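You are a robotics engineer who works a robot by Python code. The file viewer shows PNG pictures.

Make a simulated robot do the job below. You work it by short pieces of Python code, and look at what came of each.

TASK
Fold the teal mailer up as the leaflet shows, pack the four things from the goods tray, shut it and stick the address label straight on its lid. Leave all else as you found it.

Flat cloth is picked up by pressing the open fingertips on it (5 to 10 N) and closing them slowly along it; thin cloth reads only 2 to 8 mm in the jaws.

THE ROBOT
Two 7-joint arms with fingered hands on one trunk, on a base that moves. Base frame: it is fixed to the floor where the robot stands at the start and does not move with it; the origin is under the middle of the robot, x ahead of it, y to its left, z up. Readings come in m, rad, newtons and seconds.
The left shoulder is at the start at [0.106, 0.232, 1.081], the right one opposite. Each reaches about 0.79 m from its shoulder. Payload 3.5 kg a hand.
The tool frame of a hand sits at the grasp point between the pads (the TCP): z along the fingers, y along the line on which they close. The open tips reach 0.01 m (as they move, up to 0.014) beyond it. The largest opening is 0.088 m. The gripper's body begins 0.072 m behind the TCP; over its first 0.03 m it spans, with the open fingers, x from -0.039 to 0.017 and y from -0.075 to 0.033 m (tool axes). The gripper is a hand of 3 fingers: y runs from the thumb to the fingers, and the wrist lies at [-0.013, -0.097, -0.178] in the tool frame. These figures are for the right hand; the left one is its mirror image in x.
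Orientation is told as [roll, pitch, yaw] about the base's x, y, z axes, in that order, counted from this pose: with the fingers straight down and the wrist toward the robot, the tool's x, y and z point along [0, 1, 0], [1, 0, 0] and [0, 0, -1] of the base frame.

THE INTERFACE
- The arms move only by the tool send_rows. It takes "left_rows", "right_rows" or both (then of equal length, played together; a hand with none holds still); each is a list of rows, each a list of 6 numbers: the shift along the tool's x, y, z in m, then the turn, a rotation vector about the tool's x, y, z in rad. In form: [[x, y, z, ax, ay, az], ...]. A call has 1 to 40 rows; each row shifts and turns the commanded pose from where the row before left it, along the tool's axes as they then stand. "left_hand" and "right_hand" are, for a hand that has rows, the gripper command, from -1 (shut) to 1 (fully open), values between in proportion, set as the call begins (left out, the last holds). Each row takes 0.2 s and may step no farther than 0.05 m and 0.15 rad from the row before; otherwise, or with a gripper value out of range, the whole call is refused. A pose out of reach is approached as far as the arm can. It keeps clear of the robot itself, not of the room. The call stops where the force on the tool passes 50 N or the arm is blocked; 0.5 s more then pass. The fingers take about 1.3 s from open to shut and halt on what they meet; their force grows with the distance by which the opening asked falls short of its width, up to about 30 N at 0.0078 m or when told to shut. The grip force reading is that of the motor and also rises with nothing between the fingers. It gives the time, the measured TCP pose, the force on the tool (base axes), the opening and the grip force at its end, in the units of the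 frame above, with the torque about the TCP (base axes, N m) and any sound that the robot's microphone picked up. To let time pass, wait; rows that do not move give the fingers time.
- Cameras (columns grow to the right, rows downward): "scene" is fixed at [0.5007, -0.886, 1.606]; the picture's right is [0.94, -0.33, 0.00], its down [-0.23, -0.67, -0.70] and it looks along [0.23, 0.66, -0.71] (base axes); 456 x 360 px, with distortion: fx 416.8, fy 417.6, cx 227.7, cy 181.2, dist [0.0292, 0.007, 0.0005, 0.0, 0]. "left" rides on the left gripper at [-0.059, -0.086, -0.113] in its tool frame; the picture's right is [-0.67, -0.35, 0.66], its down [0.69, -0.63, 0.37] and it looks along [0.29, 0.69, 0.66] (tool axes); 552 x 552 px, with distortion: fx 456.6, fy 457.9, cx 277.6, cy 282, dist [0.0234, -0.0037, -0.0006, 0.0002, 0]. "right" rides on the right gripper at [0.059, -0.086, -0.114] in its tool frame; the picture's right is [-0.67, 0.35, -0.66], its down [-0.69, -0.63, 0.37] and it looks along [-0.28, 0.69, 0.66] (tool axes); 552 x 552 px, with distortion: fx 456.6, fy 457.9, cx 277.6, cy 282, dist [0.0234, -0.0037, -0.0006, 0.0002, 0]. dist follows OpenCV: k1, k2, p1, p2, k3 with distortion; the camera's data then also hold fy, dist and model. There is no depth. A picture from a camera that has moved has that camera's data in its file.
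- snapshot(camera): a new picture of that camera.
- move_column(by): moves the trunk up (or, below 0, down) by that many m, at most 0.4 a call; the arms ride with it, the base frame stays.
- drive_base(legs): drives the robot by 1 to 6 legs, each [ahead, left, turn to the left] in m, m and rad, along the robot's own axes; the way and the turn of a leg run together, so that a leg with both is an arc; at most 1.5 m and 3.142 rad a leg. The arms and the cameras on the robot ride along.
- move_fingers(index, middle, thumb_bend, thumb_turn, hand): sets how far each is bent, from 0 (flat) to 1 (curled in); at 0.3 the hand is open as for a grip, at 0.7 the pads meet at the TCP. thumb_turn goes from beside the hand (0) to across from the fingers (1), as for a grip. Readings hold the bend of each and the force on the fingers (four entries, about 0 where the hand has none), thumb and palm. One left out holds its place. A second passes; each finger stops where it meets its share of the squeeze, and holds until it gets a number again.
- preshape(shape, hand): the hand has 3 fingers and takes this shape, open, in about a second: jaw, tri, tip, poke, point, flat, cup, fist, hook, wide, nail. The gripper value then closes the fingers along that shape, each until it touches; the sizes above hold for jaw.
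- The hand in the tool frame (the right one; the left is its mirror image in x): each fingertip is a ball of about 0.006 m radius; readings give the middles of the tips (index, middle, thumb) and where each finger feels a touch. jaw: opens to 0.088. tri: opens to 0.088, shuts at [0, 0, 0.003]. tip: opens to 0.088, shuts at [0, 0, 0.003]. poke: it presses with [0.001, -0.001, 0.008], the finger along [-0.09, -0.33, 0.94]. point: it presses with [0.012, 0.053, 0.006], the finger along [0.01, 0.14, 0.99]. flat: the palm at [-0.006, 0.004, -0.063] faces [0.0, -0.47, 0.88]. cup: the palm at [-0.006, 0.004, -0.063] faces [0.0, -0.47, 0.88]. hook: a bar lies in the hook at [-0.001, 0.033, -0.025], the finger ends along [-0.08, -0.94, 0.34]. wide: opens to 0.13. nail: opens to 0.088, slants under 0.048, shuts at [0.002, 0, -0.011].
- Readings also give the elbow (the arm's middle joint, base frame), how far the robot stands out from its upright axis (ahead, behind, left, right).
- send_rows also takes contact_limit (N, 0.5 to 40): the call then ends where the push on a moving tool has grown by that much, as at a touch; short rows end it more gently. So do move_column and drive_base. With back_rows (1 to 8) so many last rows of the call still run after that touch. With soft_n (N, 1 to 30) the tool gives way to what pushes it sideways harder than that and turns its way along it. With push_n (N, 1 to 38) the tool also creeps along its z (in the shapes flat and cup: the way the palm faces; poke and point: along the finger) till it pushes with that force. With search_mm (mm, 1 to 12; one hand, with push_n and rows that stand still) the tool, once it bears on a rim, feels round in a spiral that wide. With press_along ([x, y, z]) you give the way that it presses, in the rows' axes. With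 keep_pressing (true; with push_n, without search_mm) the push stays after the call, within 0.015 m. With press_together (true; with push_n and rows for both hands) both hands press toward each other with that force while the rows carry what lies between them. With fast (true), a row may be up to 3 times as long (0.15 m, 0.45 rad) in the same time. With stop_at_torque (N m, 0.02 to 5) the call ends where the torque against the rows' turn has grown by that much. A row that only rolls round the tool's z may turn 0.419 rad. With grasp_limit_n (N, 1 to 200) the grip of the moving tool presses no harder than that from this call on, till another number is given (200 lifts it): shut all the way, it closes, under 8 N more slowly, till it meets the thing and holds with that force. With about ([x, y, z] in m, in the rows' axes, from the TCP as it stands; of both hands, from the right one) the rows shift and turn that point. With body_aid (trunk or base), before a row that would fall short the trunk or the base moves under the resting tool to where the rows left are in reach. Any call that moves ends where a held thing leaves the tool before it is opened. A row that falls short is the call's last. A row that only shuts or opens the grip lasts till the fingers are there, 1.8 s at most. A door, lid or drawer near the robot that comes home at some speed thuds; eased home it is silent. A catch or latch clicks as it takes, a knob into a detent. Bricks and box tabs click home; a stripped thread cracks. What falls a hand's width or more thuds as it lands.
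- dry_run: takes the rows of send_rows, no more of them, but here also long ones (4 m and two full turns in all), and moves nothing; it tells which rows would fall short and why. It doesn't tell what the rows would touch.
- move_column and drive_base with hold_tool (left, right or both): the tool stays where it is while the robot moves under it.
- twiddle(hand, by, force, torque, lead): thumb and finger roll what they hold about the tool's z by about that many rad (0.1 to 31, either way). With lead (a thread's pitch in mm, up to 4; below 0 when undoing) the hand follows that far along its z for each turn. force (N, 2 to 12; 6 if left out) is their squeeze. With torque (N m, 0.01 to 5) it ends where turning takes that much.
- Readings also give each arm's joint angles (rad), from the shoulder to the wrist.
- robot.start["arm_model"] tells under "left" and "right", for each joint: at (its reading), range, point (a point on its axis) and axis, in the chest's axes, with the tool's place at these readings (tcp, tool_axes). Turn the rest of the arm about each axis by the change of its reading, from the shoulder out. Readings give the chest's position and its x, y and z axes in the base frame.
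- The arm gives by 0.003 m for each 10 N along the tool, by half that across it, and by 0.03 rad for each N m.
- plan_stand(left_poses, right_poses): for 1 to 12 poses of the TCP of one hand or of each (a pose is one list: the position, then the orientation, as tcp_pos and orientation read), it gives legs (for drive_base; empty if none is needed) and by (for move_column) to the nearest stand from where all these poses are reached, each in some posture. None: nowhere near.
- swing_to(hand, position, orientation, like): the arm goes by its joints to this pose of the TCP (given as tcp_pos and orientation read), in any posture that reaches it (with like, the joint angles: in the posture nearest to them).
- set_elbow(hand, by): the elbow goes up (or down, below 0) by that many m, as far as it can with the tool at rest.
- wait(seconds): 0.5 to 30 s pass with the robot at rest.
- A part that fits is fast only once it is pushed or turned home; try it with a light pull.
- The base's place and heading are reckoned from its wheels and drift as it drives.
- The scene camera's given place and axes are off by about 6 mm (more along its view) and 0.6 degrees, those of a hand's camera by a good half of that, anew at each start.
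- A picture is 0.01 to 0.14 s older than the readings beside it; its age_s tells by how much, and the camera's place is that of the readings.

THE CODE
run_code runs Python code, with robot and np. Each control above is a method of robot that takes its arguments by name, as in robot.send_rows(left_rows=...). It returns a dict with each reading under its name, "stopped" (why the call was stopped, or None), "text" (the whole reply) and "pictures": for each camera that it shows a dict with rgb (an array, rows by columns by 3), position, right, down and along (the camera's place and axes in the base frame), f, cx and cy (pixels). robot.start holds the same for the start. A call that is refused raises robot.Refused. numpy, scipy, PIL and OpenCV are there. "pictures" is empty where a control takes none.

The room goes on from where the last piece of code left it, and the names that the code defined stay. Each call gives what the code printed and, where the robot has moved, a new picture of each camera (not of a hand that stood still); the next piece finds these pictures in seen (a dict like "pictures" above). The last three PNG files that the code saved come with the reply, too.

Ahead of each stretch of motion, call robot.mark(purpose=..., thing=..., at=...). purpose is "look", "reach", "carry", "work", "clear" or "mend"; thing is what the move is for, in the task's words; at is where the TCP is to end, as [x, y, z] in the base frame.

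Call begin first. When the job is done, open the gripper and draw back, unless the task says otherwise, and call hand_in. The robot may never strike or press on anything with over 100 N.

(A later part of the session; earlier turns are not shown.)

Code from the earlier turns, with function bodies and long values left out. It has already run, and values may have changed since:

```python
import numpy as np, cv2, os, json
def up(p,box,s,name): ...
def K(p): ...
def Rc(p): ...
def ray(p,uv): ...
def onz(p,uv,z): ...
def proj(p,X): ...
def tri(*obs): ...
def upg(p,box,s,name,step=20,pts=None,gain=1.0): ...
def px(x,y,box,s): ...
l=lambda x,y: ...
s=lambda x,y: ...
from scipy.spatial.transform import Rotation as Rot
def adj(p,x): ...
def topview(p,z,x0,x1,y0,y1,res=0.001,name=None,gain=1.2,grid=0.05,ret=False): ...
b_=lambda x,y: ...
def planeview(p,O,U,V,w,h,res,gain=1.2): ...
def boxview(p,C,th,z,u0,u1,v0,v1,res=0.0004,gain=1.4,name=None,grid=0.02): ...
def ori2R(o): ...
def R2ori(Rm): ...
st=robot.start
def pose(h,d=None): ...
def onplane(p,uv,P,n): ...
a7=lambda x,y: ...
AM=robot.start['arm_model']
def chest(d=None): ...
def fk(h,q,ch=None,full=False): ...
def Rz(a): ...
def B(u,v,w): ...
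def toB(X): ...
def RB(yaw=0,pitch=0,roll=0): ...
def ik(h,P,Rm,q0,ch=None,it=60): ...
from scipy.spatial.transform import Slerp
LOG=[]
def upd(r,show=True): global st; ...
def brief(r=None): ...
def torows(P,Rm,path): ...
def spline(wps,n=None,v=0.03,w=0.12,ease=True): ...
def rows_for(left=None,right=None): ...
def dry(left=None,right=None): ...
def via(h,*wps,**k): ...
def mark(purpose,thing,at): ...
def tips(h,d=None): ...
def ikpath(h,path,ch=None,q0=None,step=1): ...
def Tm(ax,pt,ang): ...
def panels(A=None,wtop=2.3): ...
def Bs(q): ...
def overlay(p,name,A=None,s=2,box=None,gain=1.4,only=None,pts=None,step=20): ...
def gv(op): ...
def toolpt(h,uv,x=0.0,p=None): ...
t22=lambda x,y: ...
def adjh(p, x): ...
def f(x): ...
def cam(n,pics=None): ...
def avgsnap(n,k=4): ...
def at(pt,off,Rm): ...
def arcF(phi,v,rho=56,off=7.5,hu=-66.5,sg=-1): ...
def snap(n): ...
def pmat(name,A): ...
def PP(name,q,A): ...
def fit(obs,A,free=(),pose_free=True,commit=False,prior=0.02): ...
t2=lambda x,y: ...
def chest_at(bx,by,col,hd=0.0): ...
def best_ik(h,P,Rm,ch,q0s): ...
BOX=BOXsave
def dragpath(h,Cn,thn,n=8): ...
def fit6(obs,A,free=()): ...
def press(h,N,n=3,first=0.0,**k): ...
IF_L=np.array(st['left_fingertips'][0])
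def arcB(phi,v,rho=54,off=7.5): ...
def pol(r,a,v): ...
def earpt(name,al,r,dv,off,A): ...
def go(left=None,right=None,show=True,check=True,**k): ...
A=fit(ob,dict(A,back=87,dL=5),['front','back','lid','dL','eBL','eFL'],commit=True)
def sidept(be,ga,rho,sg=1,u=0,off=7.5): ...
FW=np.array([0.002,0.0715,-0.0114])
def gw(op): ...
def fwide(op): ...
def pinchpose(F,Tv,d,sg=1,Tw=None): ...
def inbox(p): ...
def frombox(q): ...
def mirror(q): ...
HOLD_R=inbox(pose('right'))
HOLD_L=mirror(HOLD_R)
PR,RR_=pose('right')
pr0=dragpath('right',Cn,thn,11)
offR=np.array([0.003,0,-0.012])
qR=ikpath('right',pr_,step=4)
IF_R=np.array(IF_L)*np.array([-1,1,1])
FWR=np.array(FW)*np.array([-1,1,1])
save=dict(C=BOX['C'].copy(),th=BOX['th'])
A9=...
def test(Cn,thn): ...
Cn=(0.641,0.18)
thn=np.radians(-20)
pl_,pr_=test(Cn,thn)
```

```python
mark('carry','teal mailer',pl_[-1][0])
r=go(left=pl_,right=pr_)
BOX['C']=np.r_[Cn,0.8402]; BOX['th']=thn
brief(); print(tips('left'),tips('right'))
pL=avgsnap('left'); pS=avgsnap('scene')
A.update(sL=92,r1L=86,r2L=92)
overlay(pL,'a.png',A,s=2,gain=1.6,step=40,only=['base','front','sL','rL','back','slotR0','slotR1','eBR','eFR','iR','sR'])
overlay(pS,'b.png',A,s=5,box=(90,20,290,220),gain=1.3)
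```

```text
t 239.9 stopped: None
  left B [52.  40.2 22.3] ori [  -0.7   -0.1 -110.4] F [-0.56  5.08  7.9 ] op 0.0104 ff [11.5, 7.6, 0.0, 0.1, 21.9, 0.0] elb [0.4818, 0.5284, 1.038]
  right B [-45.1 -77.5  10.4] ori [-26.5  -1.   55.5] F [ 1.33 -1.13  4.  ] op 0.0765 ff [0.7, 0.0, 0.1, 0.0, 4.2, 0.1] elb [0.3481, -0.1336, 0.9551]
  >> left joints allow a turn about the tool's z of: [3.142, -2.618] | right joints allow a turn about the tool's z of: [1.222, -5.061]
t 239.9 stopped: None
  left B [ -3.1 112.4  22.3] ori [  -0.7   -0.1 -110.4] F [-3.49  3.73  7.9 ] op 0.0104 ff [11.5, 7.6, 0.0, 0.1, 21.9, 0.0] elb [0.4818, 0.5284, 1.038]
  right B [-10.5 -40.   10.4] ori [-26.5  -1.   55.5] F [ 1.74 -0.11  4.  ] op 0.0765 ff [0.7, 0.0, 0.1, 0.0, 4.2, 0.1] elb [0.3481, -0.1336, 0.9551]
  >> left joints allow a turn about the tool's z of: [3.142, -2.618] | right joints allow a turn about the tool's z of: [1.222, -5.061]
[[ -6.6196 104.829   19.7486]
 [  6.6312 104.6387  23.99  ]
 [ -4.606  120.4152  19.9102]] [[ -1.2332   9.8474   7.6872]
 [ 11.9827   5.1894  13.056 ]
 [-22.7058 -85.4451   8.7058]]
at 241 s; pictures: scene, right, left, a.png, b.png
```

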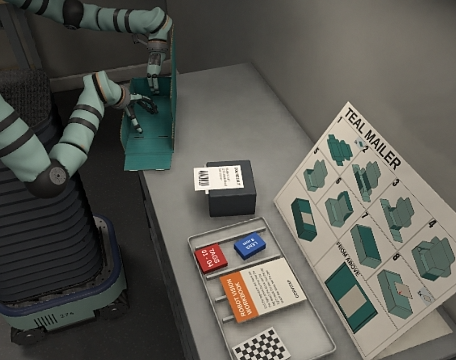

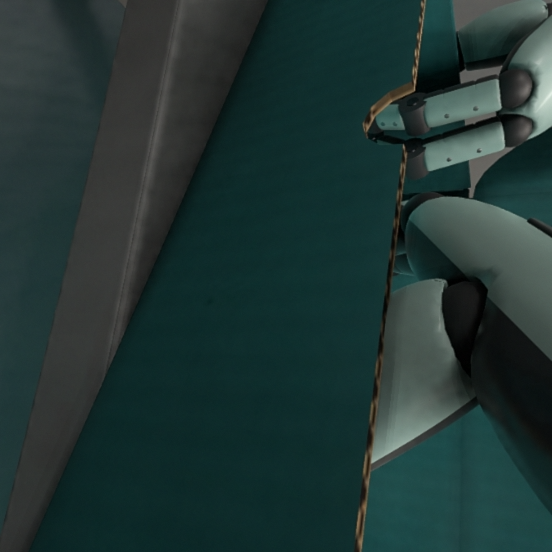

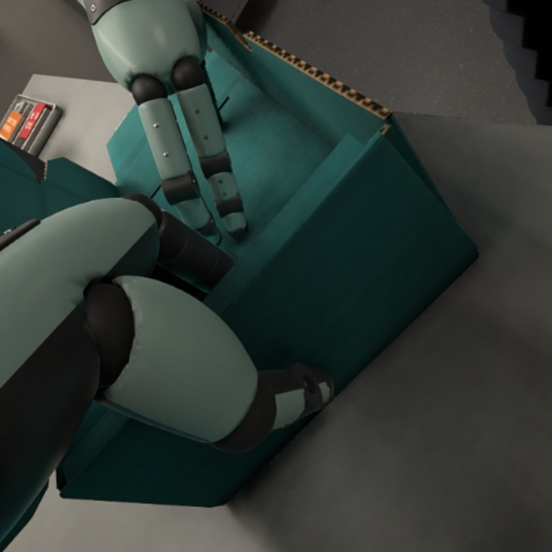

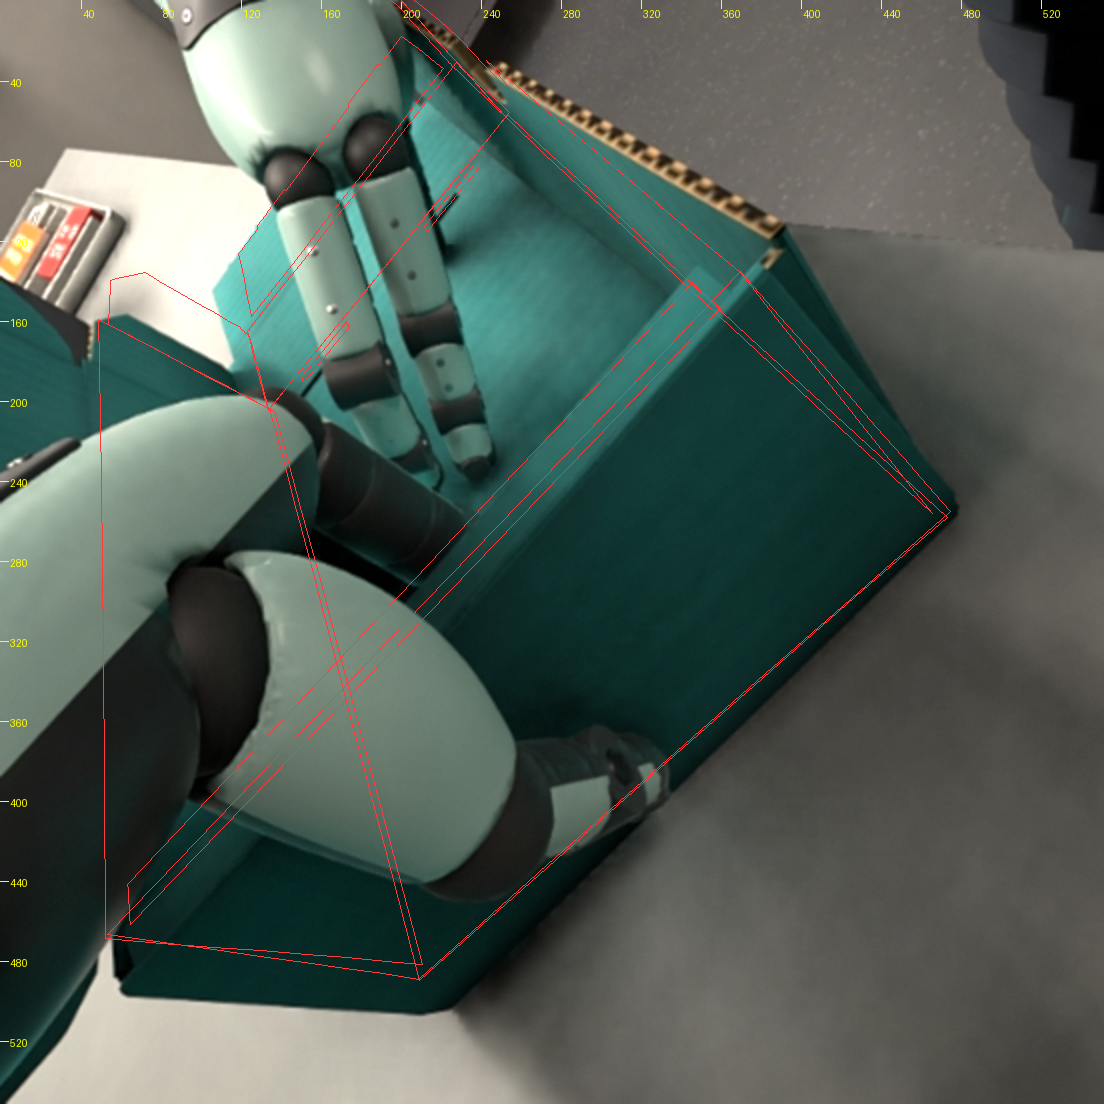

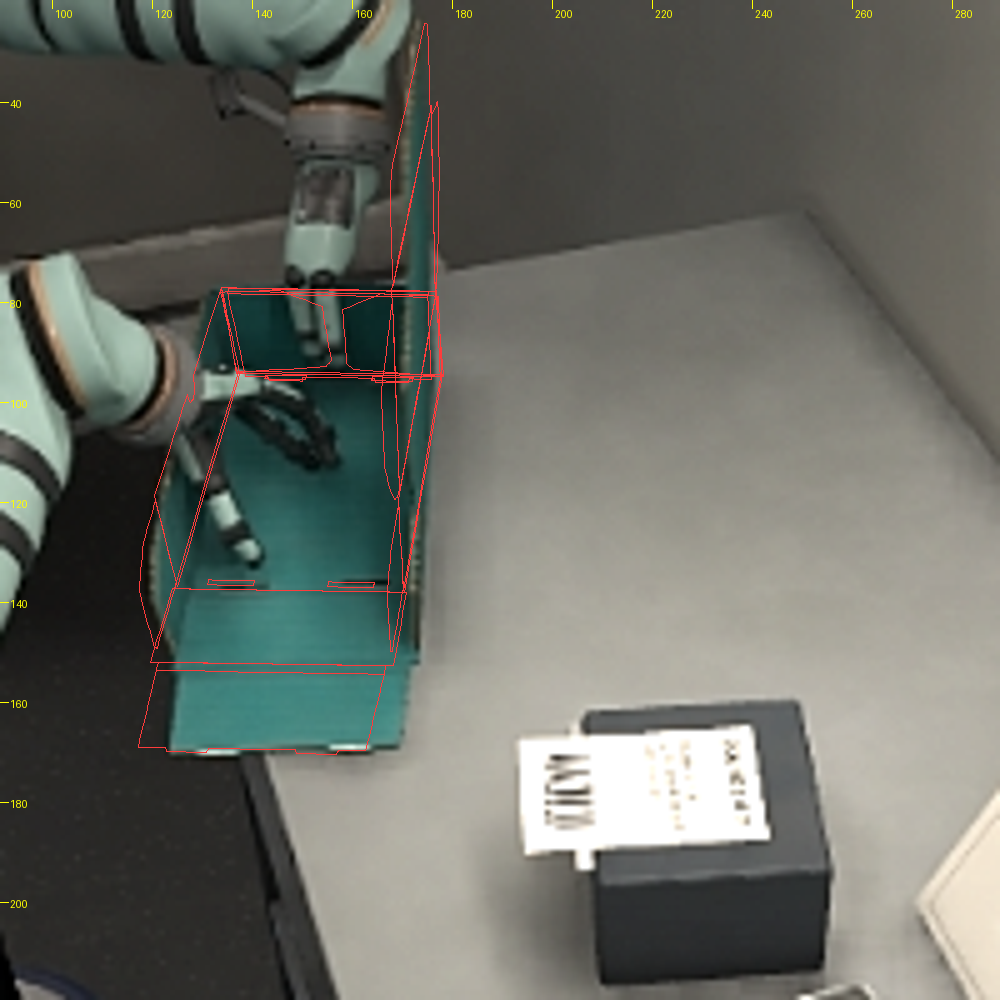

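```python
pS=avgsnap('scene',8)
upg(pS,(110,60,190,180),9,'a.png',step=10,gain=1.7)
upg(pL,(80,0,280,220),5,'b.png',step=20,gain=1.6)
```

```text
at 243 s; pictures: a.png, b.png
```

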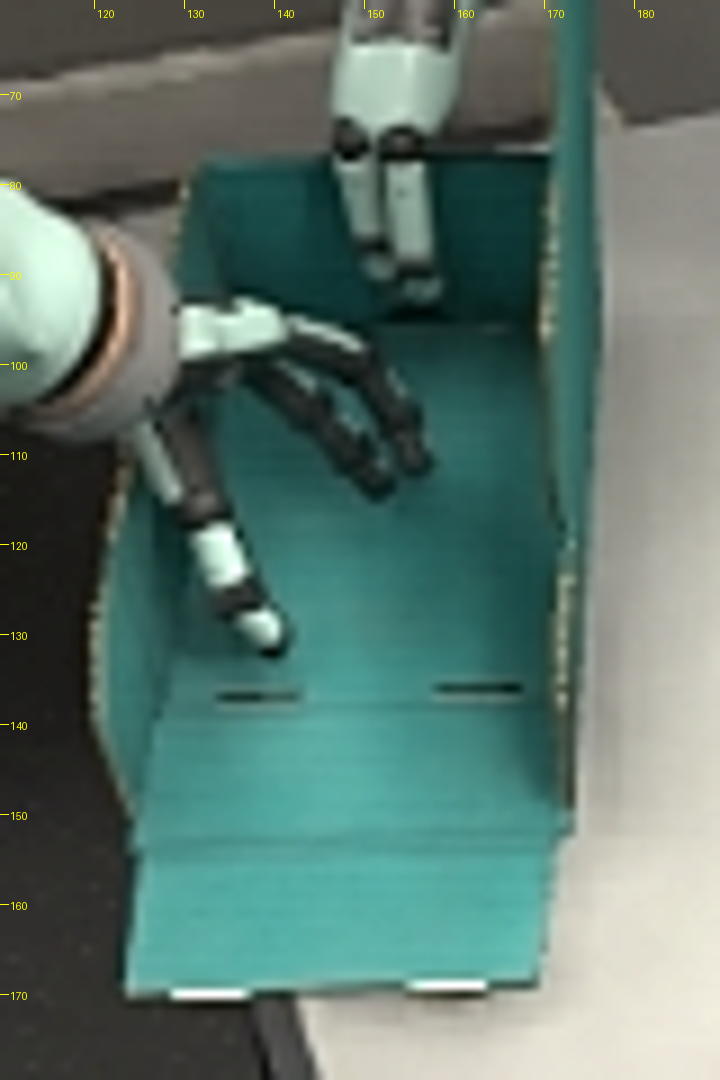

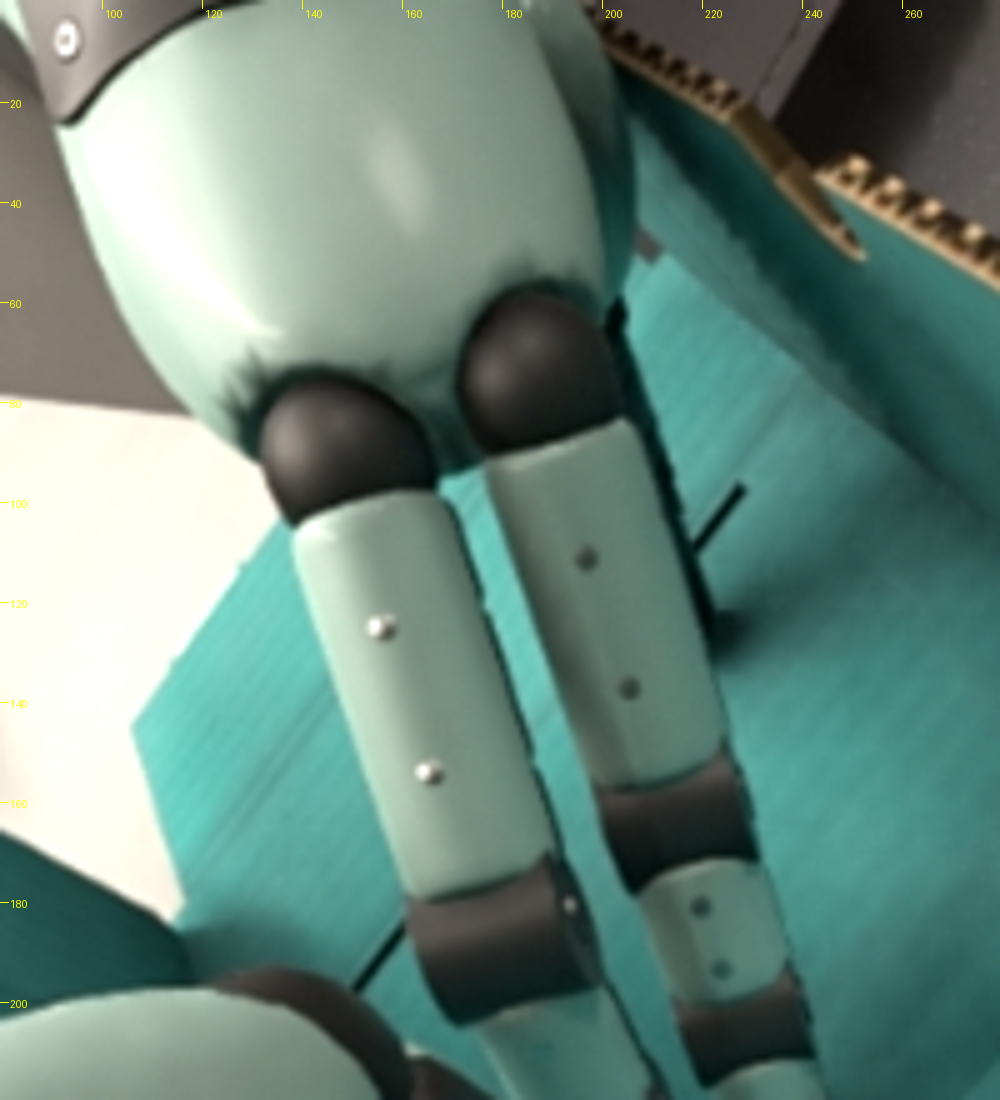

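```python
ob=[(pS,'iR',(-60.5,-246,1.5),(123.2,169.6)),(pS,'iR',(60.5,-246,1.5),(169.2,168.7)),(pS,'base',(-34.75,-106.25),(138.3,136.8)),(pS,'base',(34.75,-106.25),(162.7,135.8)),
    (pL,'iR',(60.5,-246),(105.8,145.3)),(pL,'base',(-48,-106.25),(228,97)),(pL,'sL',(-67.5,112.5,0),(478.5,255)),(pL,'sL',(67.5,177,0),(61,496))]
A=fit(ob,A,free=('sL',),commit=True)
print(BOX,np.degrees(BOX['th']))
overlay(pL,'a.png',A,s=2,gain=1.6,step=40,only=['base','front','sL','rL','back','slotR0','slotR1','eBR','eFR','iR','sR'])
overlay(pS,'b.png',A,s=6,box=(100,10,200,180),gain=1.4)
print(B(-60,-246,0),B(-35,-235,0),B(-66,-112,0)); print(tips('left'),tips('right'))
```

```text
shift [5.47 0.68 3.36] {'sL': np.float64(90.1)} res [ 1.3 -0.1  1.  -0.3  1.3 -0.8  1.  -0.3  2.  -0.3 -1.1 -1.1  1.6 -2.  -4.1  0.3]
{'C': array([0.6465, 0.1807, 0.8402]), 'th': np.float64(-0.2904635408069418)} -16.642334990663727
[ 0.5185 -0.0378  0.8402] [ 0.5456 -0.0345  0.8402] [0.5512 0.0923 0.8402]
[[ -5.5167 102.8224  19.7486]
 [  7.7002 101.8563  23.99  ]
 [ -2.5937 118.2639  19.9102]] [[ -5.7025   7.6883   7.6872]
 [  7.2179   2.2643  13.056 ]
 [-32.7194 -86.183    8.7058]]
at 243 s; pictures: a.png, b.png
```

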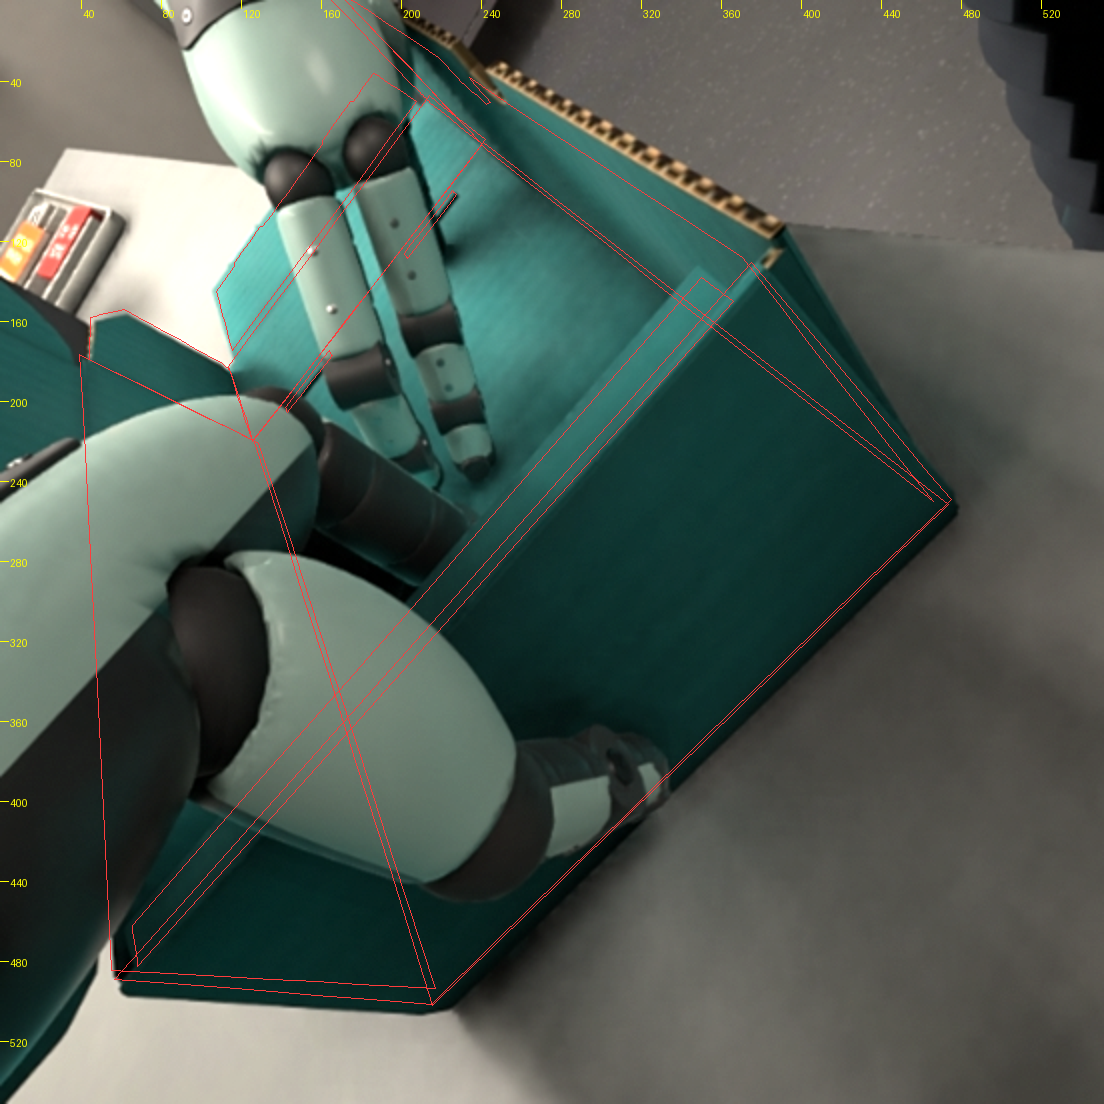

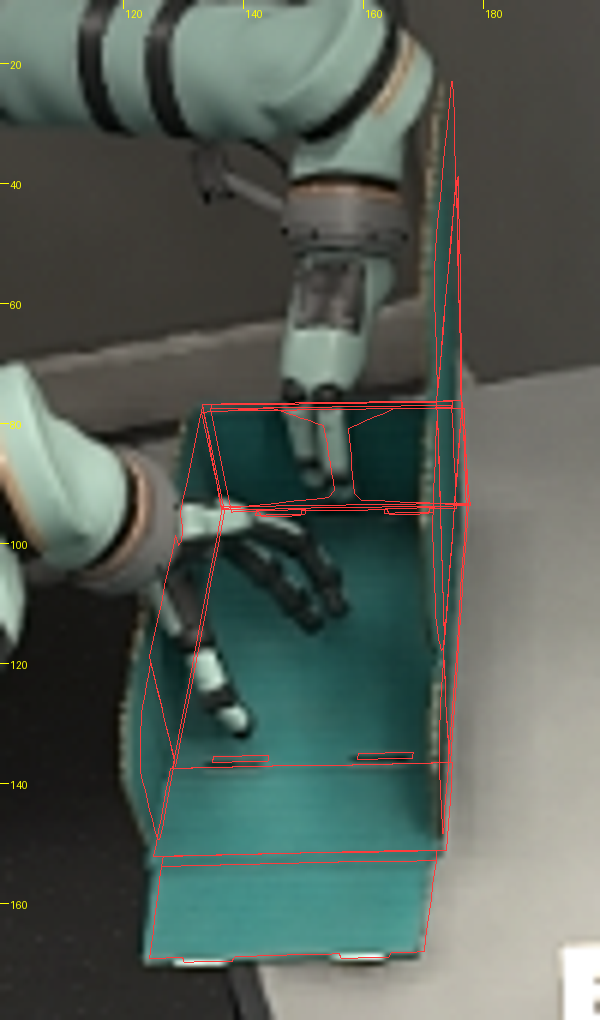

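```python
PR,RR_=pose('right')
w1=(PR+RR_@np.array([-0.004,0,-0.045]),RR_)
w2=(B(-50,-75,100),RB(78,-3,0)); w2=(w2[0],Slerp([0,1],Rot.from_matrix([RR_,w2[1]]))(0.6).as_matrix())
w3=at((-85,-150,100),IF_R,RB(80,-18))
pr_=via('right',w1,w2,w3,v=0.04)
PL,RL_=pose('left')
pl_=[(PL,RL_)]*3+spline([(PL,RL_),(PL+np.array([0,0,0.012]),RL_)],n=len(pr_)-3)
print(len(pr_),toB(w3[0])); 
mark('clear','teal mailer',w3[0])
r=go(left=pl_,right=pr_,left_hand=gw(0.076),grasp_limit_n=200)
print(tips('left'))
```

```text
10 [ -90.1478 -235.0549  104.1641]
t 247.6 stopped: None
  left B [ -2.4 109.5  32.8] ori [  -0.6   -0.1 -110.3] F [-0.32  1.05 -0.1 ] op 0.0772 ff [0.0, 0.0, 0.0, 0.0, 0.1, 0.1] elb [0.4814, 0.5328, 1.0416]
  right B [ -92.3 -235.7  101.7] ori [-0.1 17.7 63.4] F [0.19 0.06 0.3 ] op 0.0831 ff [0.0, 0.1, 0.0, 0.0, 0.2, 0.0] elb [0.3035, -0.2558, 1.0383]
  >> left joints allow a turn about the tool's z of: [3.316, -2.618] | right joints allow a turn about the tool's z of: [0.175, -4.363] | heard: click, click
[[-10.1176  66.812   28.7972]
 [  4.7052  64.8653  30.2343]
 [  1.2589 153.8648  29.4458]]
at 248 s; pictures: scene, right, left
```

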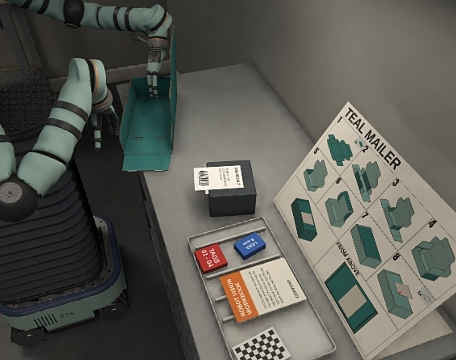

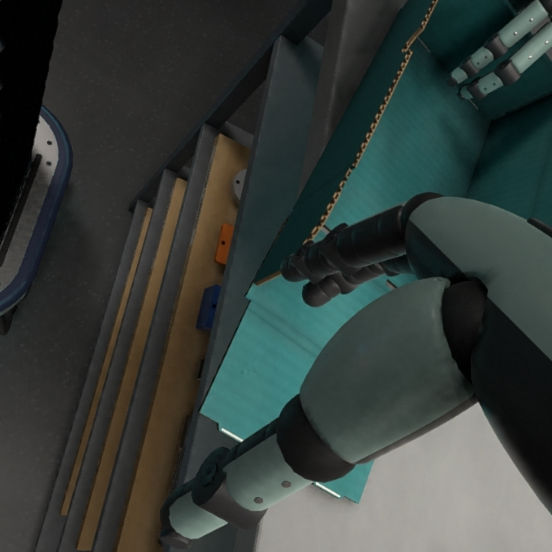

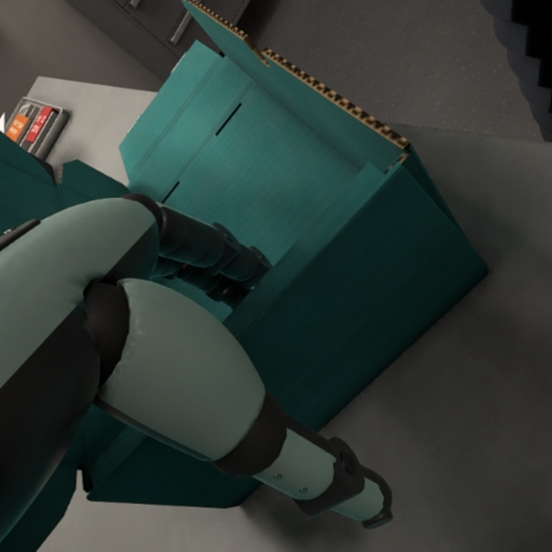

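```python
pL=avgsnap('left'); pR=avgsnap('right'); pS=avgsnap('scene',6)
A['front']=82
overlay(pL,'a.png',A,s=2,gain=1.6,step=40,only=['base','front','sL','rL','back','slotR0','slotR1','eBR','eFR','iR','sR','eFL'])
overlay(pR,'b.png',A,s=2,gain=1.6,step=40,only=['base','front','iL','back','slotR0','slotR1','slotL0','slotL1','eBR','eFR','iR','sR'])
upg(pR,(380,0,552,180),6,'c.png',step=20,gain=2.2)
```

```text
at 248 s; pictures: a.png, b.png, c.png
```

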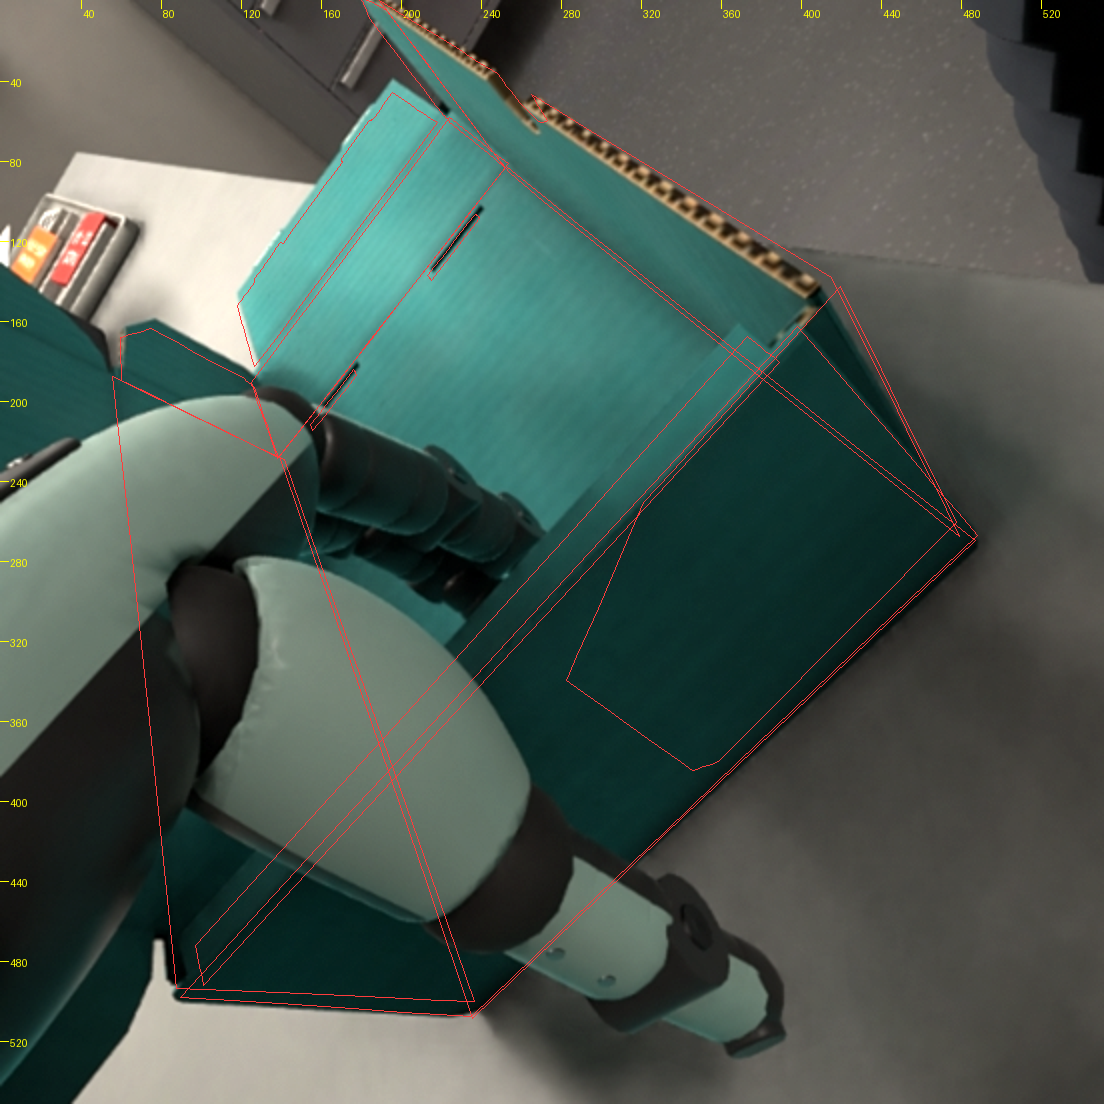

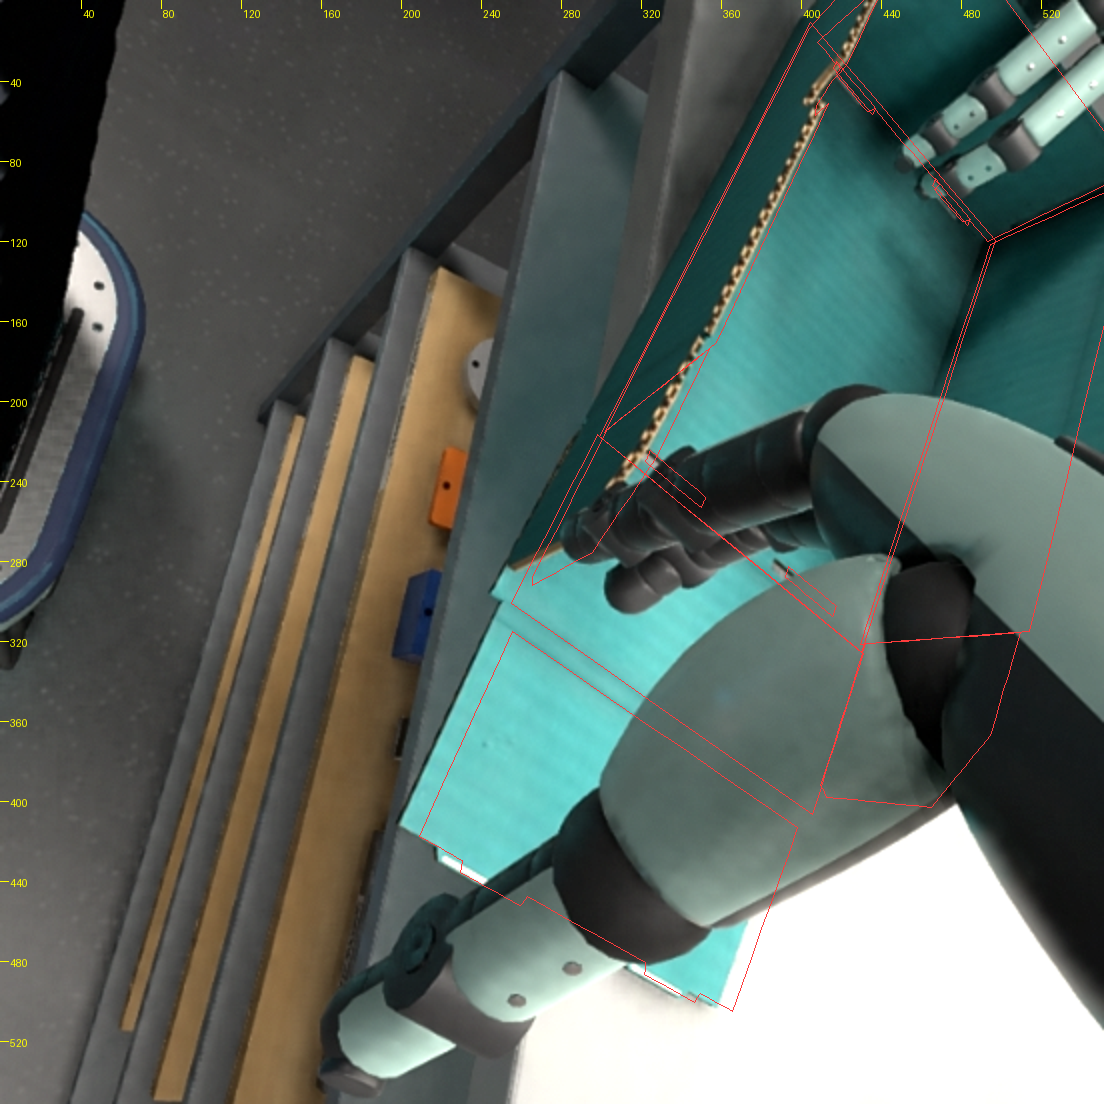

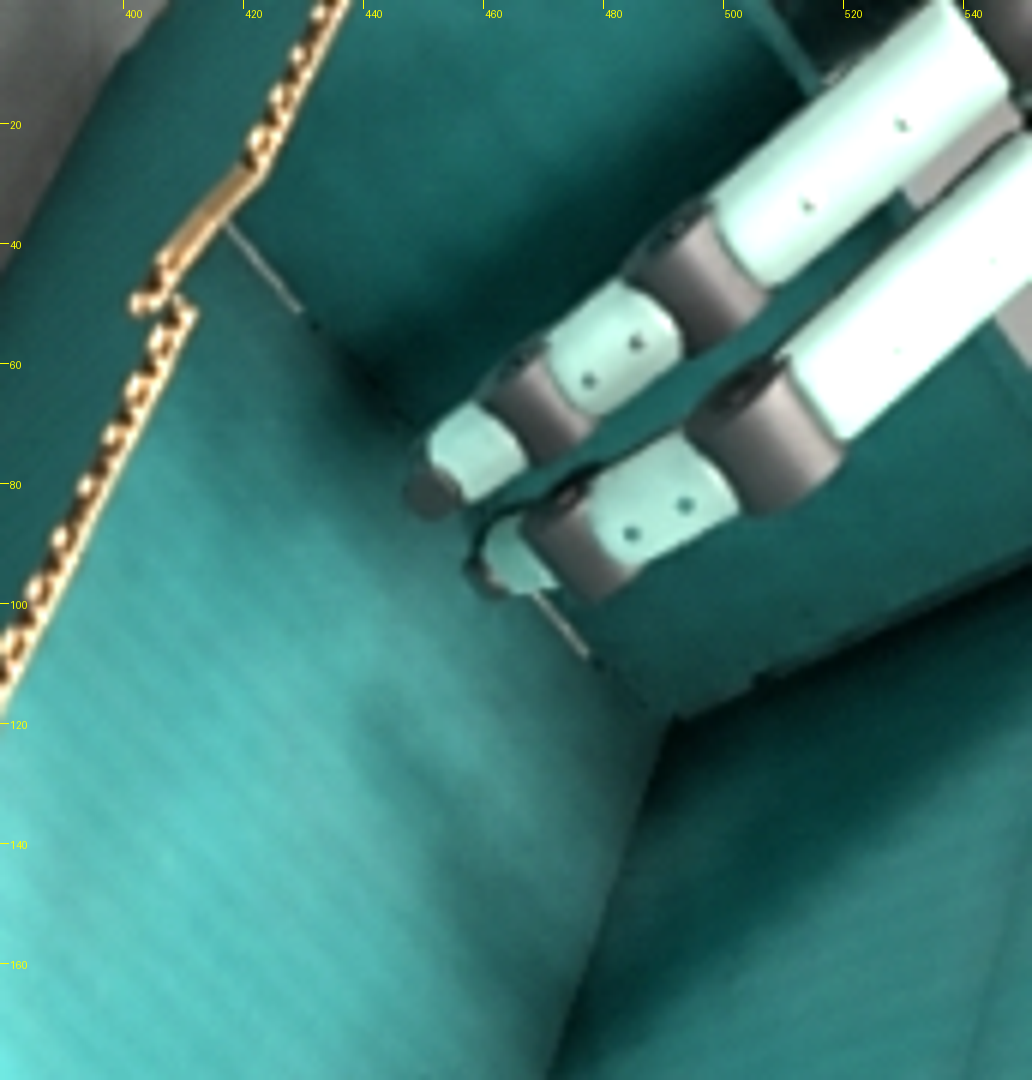

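```python
ob=[(pL,'iR',(-60.5,-246),t2(393,79)),(pL,'iR',(60.5,-246),t2(238,296)),(pL,'base',(-48,-106.25),t2(483,207)),(pL,'base',(-21.5,-106.25),t2(432,271)),(pL,'base',(21.5,-106.25),t2(358,365)),
    (pL,'sL',(-67.5,112.5,0),t2(977,541)),(pL,'sL',(67.5,177,0),t2(175,998)),(pL,'front',(-131,109.5),t2(807,299)),(pL,'eBR',(113,-171),t2(156,318)),
    (pR,'iR',(-60.5,-246),t2(400,823)),(pR,'iR',(60.5,-246),t2(721,1004)),(pR,'sR',(-67.5,-177),t2(490,594)),(pR,'front',(-131,-10),t2(826,102))]
A=fit(ob,A,free=('sL','front','back'),commit=True)
print(BOX,np.degrees(BOX['th']))
overlay(pL,'a.png',A,s=2,gain=1.6,step=40,only=['base','front','sL','rL','back','slotR0','slotR1','eBR','eFR','iR','sR','dR','lid'])
overlay(pR,'b.png',A,s=2,gain=1.6,step=40,only=['base','front','iL','back','slotR0','slotR1','slotL0','slotL1','eBR','eFR','iR','sR','dR','lid'])
print(B(-60,-246,0),B(-46,-235,0)); print(tips('left'),tips('right'))
```

```text
shift [-1.64 -1.21 -1.11] {'sL': np.float64(90.0), 'front': np.float64(84.3), 'back': np.float64(86.7)} res [ 3.7  1.   2.7 -1.   0.1  0.4  1.2 -1.   0.7 -1.1  2.2  2.5  0.8 -0.1  1.2 -0.7  0.   0.   0.1  2.3 -2.4  4.6  4.2  0.8  2.7  2.3]
{'C': array([0.6448, 0.1795, 0.8402]), 'th': np.float64(-0.30984279615800003)} -17.75268453238568
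[ 0.5127 -0.0365  0.8402] [ 0.5294 -0.0303  0.8402]
[[-10.2157  68.2517  28.7972]
 [  4.642   66.5926  30.2343]
 [ -0.5282 155.5086  29.4458]] [[ -83.7841 -188.8897   84.7716]
 [ -69.453  -191.7516   83.8289]
 [ -94.1667 -282.5675  115.3585]]
at 248 s; pictures: a.png, b.png
```

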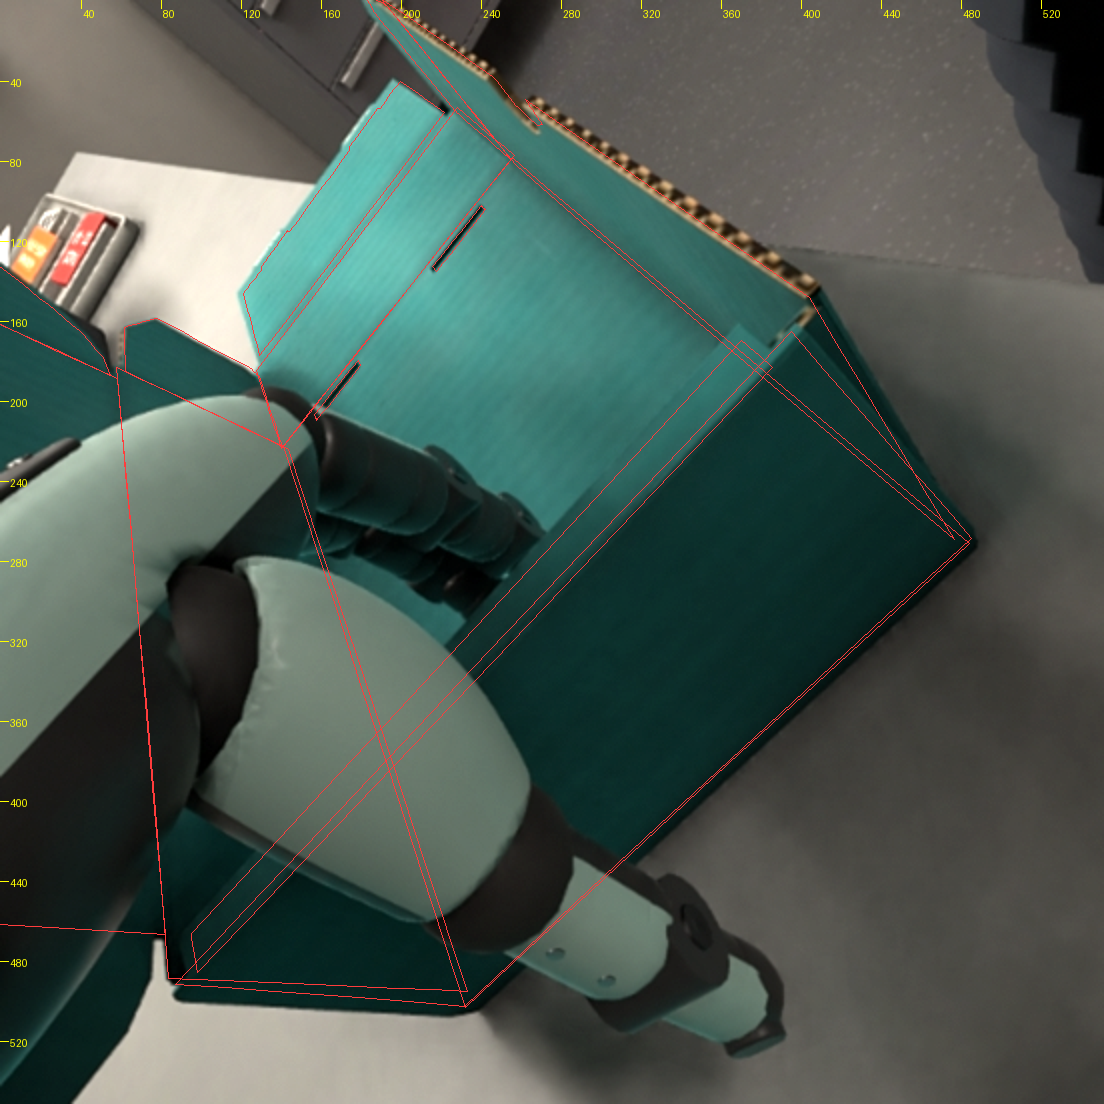

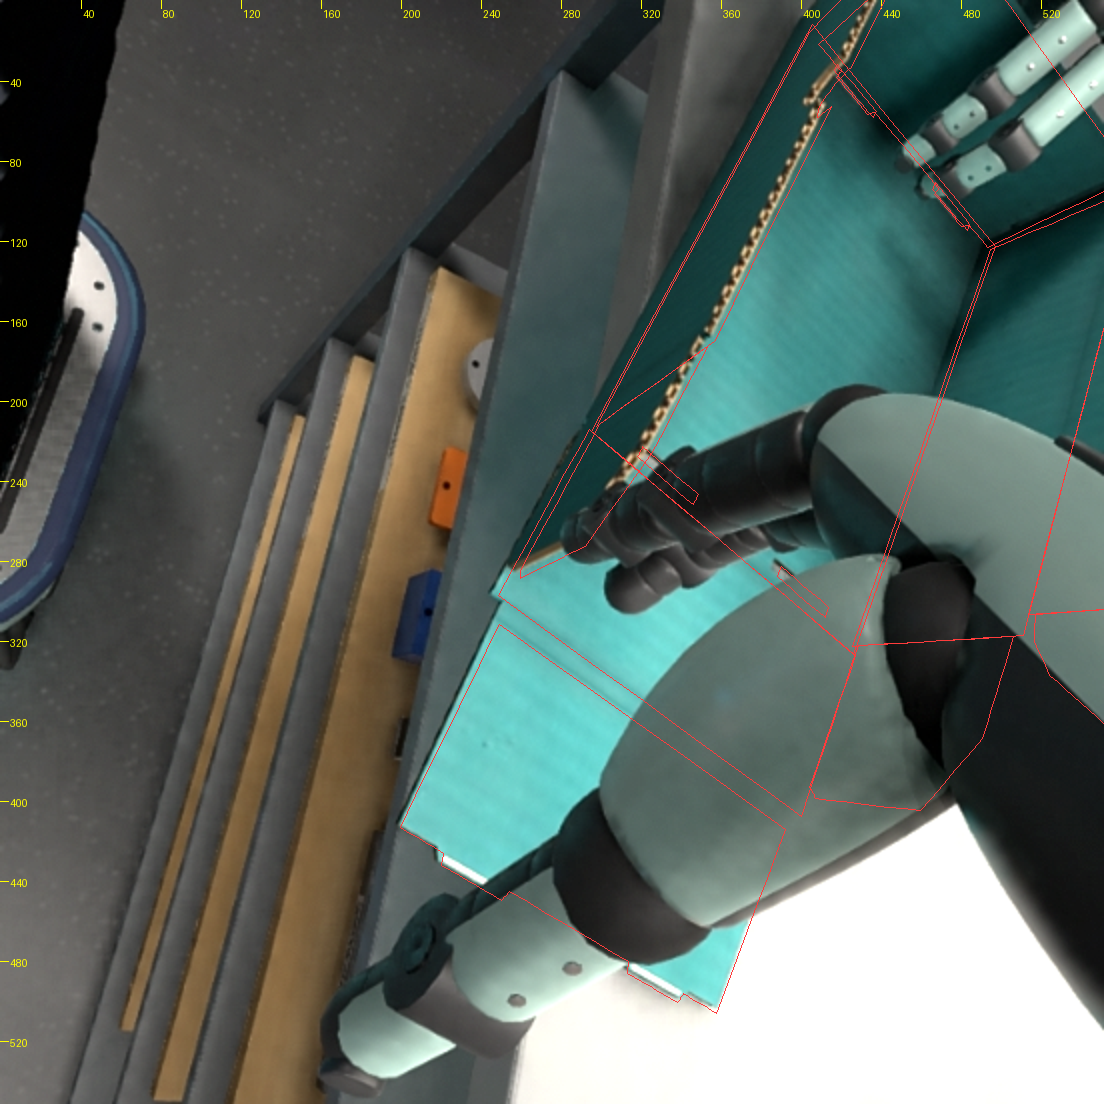

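```python
e0=at(earpt('eFR',0,15,47,-14,A),IF_R,RB(80,-22))
mark('reach','teal mailer: right front ear',e0[0])
upd(robot.move_fingers(index=0,middle=0.95,thumb_bend=0.6,hand='right'),False)
# left: sign of roll so that the wrist leans to the front
RHl=RB(-90,0,14)
if (Rz(BOX['th']).T@RHl)[0,2]<0: RHl=RB(-90,0,-14)
print(np.round(Rz(BOX['th']).T@RHl,2))
Rmid=Slerp([0,1],Rot.from_matrix([pose('left')[1],RHl]))(0.6).as_matrix()
pl_=via('left',(B(-3,109,76),Rmid),(B(-3,95,90),RHl),(B(-3,55,88),RHl),(B(-2,42,60),RHl),(B(0,40,12),RHl),v=0.03)
n=len(pl_)
pr_=via('right',at((-92,-160,50),IF_R,RB(80,-22)),e0,n=n)
print(n)
r=go(left=pl_,right=pr_)
print(tips('left'),tips('right'))
```

```text
[[ 0.97  0.    0.24]
 [ 0.   -1.    0.  ]
 [ 0.24  0.   -0.97]]
9
t 251.1 stopped: None
  left B [-0.9 42.6 12.8] ori [  14.2    0.2 -107.6] F [ 0.32 -0.    2.1 ] op 0.0772 ff [1.9, 0.2, 0.1, 0.0, 0.1, 0.1] elb [0.4448, 0.5167, 0.9961]
  right B [ -86.1 -243.3   25.2] ori [-0.1 22.1 62.1] F [-0.24  0.76 -0.1 ] op 0.0862 ff [0.0, 0.0, 0.0, 0.0, 0.0, 0.0] elb [0.2706, -0.227, 0.999]
  >> left joints allow a turn about the tool's z of: [3.665, -1.571] | right joints allow a turn about the tool's z of: [2.269, -4.712]
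[[-4.6407 -1.3026  8.9011]
 [ 9.5647 -1.4765 12.6885]
 [ 0.7027 87.109   9.9537]] [[ -81.3632 -160.8079   15.2401]
 [ -77.7583 -238.8202   66.4052]
 [ -93.9465 -259.7195   28.8396]]
at 251 s; pictures: scene, right, left
```

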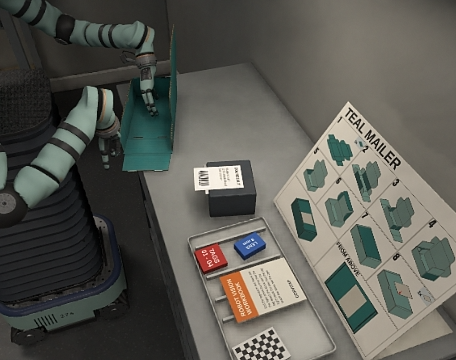

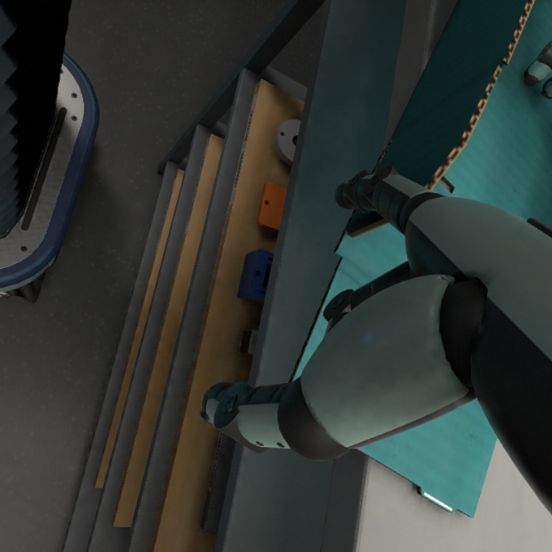

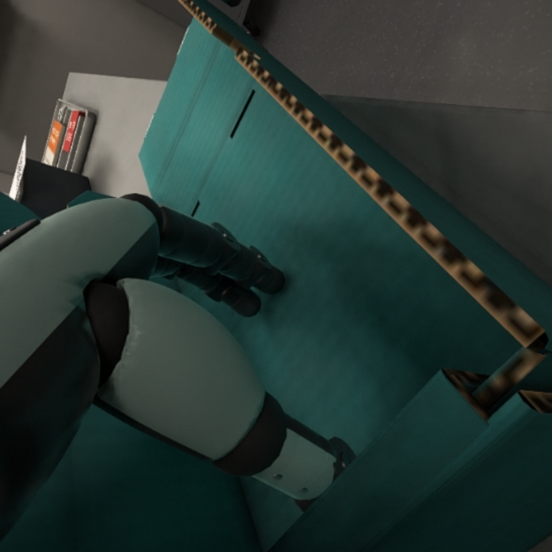

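```python
mark('work','teal mailer: hold the floor',pose('left')[0])
press('left',20,n=2,first=0.004)
als=[0,10,22,35,48,62,76,90,102,112,120]
pr_=[at(earpt('eFR',al,15,47,-7.5,A),IF_R,RB(80+10*min(1,al/110),-22)) for al in als]
mark('work','teal mailer: right front ear',pr_[-1][0])
r=go(right=pr_,contact_limit=7)
print(tips('right')[0])
```

```text
t 252.2 stopped: None
  left B [-0.5 43.2 11.3] ori [  14.4   -0.9 -107.6] F [-1.68  4.92 20.7 ] op 0.0747 ff [17.1, 0.1, 0.0, 0.0, 3.8, 0.0] elb [0.4444, 0.516, 0.998]
  right B [ -86.2 -241.6   25. ] ori [-0.2 22.1 62.1] F [-0.16  0.16  0.4 ] op 0.0862 ff [0.0, 0.0, 0.0, 0.0, 0.0, 0.0] elb [0.2766, -0.2279, 0.9946]
  >> left joints allow a turn about the tool's z of: [3.665, -1.571]
t 258.0 stopped: None
  left B [ 0.7 43.  11.3] ori [  14.4   -0.9 -107.4] F [ 1.74  5.07 20.6 ] op 0.0742 ff [16.6, 0.0, 0.0, 0.1, 3.7, 0.0] elb [0.4444, 0.516, 0.998]
  right B [ -12.6 -177.2   30. ] ori [-0.1 22.1 72.1] F [-0.38 -0.12  0.  ] op 0.0809 ff [0.8, 0.0, 0.0, 0.1, 0.1, 0.0] elb [0.3675, -0.1868, 0.9977]
  >> right joints allow a turn about the tool's z of: [2.269, -4.363]
[ -30.4517 -101.2396   15.0815]
at 258 s; pictures: scene, right
```

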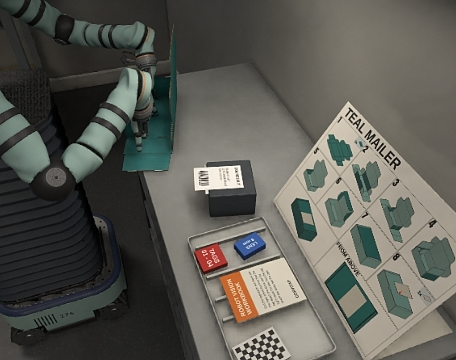

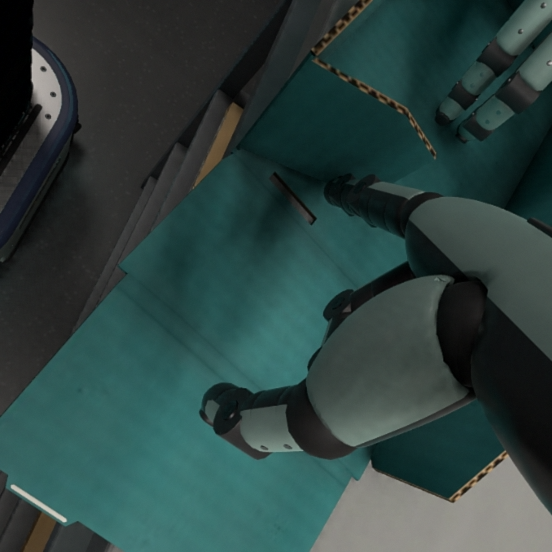

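```python
P_,T_=pose('right')
p1=(P_+Rz(BOX['th'])@np.array([0,0.009,0]),T_)
r=go(right=[p1]*2,show=False); print(tips('right')[0],st['right_finger forces'])
e1=at(earpt('eBR',0,15,47,-15,A),IF_R,RB(105,-22))
pr_=via('right',at((-22,-130,22),IF_R,RB(90,-22)),at((15,-180,26),IF_R,RB(95,-22)),at((66,-192,24),IF_R,RB(102,-22)),at((86,-180,19),IF_R,RB(105,-22)),e1,v=0.035)
mark('reach','teal mailer: right back ear',e1[0])
upd(robot.move_fingers(index=0,hand='right'),False) if False else None
r=go(right=pr_); print(len(pr_),tips('right')[0],st['right_fingertips'][0])
pR=avgsnap('right')
A['eFR']=85
overlay(pR,'b.png',A,s=2,gain=1.6,step=40,only=['base','front','back','slotR0','slotR1','eBR','eFR','iR','sR','dR'])
```

```text
[-31.7411 -83.2592  21.0136] [1.2, 0.1, 0.1, 0.0, 0.1, 0.0]
t 262.7 stopped: None
  left B [ 0.3 42.5 13.8] ori [  14.4   -0.3 -107.7] F [-2.99  3.45 20.9 ] op 0.0776 ff [13.5, 0.0, 0.0, 0.0, 6.8, 0.0] elb [0.4434, 0.5138, 0.9987]
  right B [ 112.5 -235.4   25.5] ori [ 0.2 21.9 87. ] F [ 0.41  0.03 -1.6 ] op 0.0866 ff [0.0, 0.1, 0.1, 0.0, 0.0, 0.0] elb [0.4167, -0.1767, 1.0238]
  >> right joints allow a turn about the tool's z of: [2.967, -3.491]
9 [  81.7448 -158.1984   15.0534] [0.0101, 0.0804, -0.0211]
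at 263 s; pictures: scene, right, left, b.png
```

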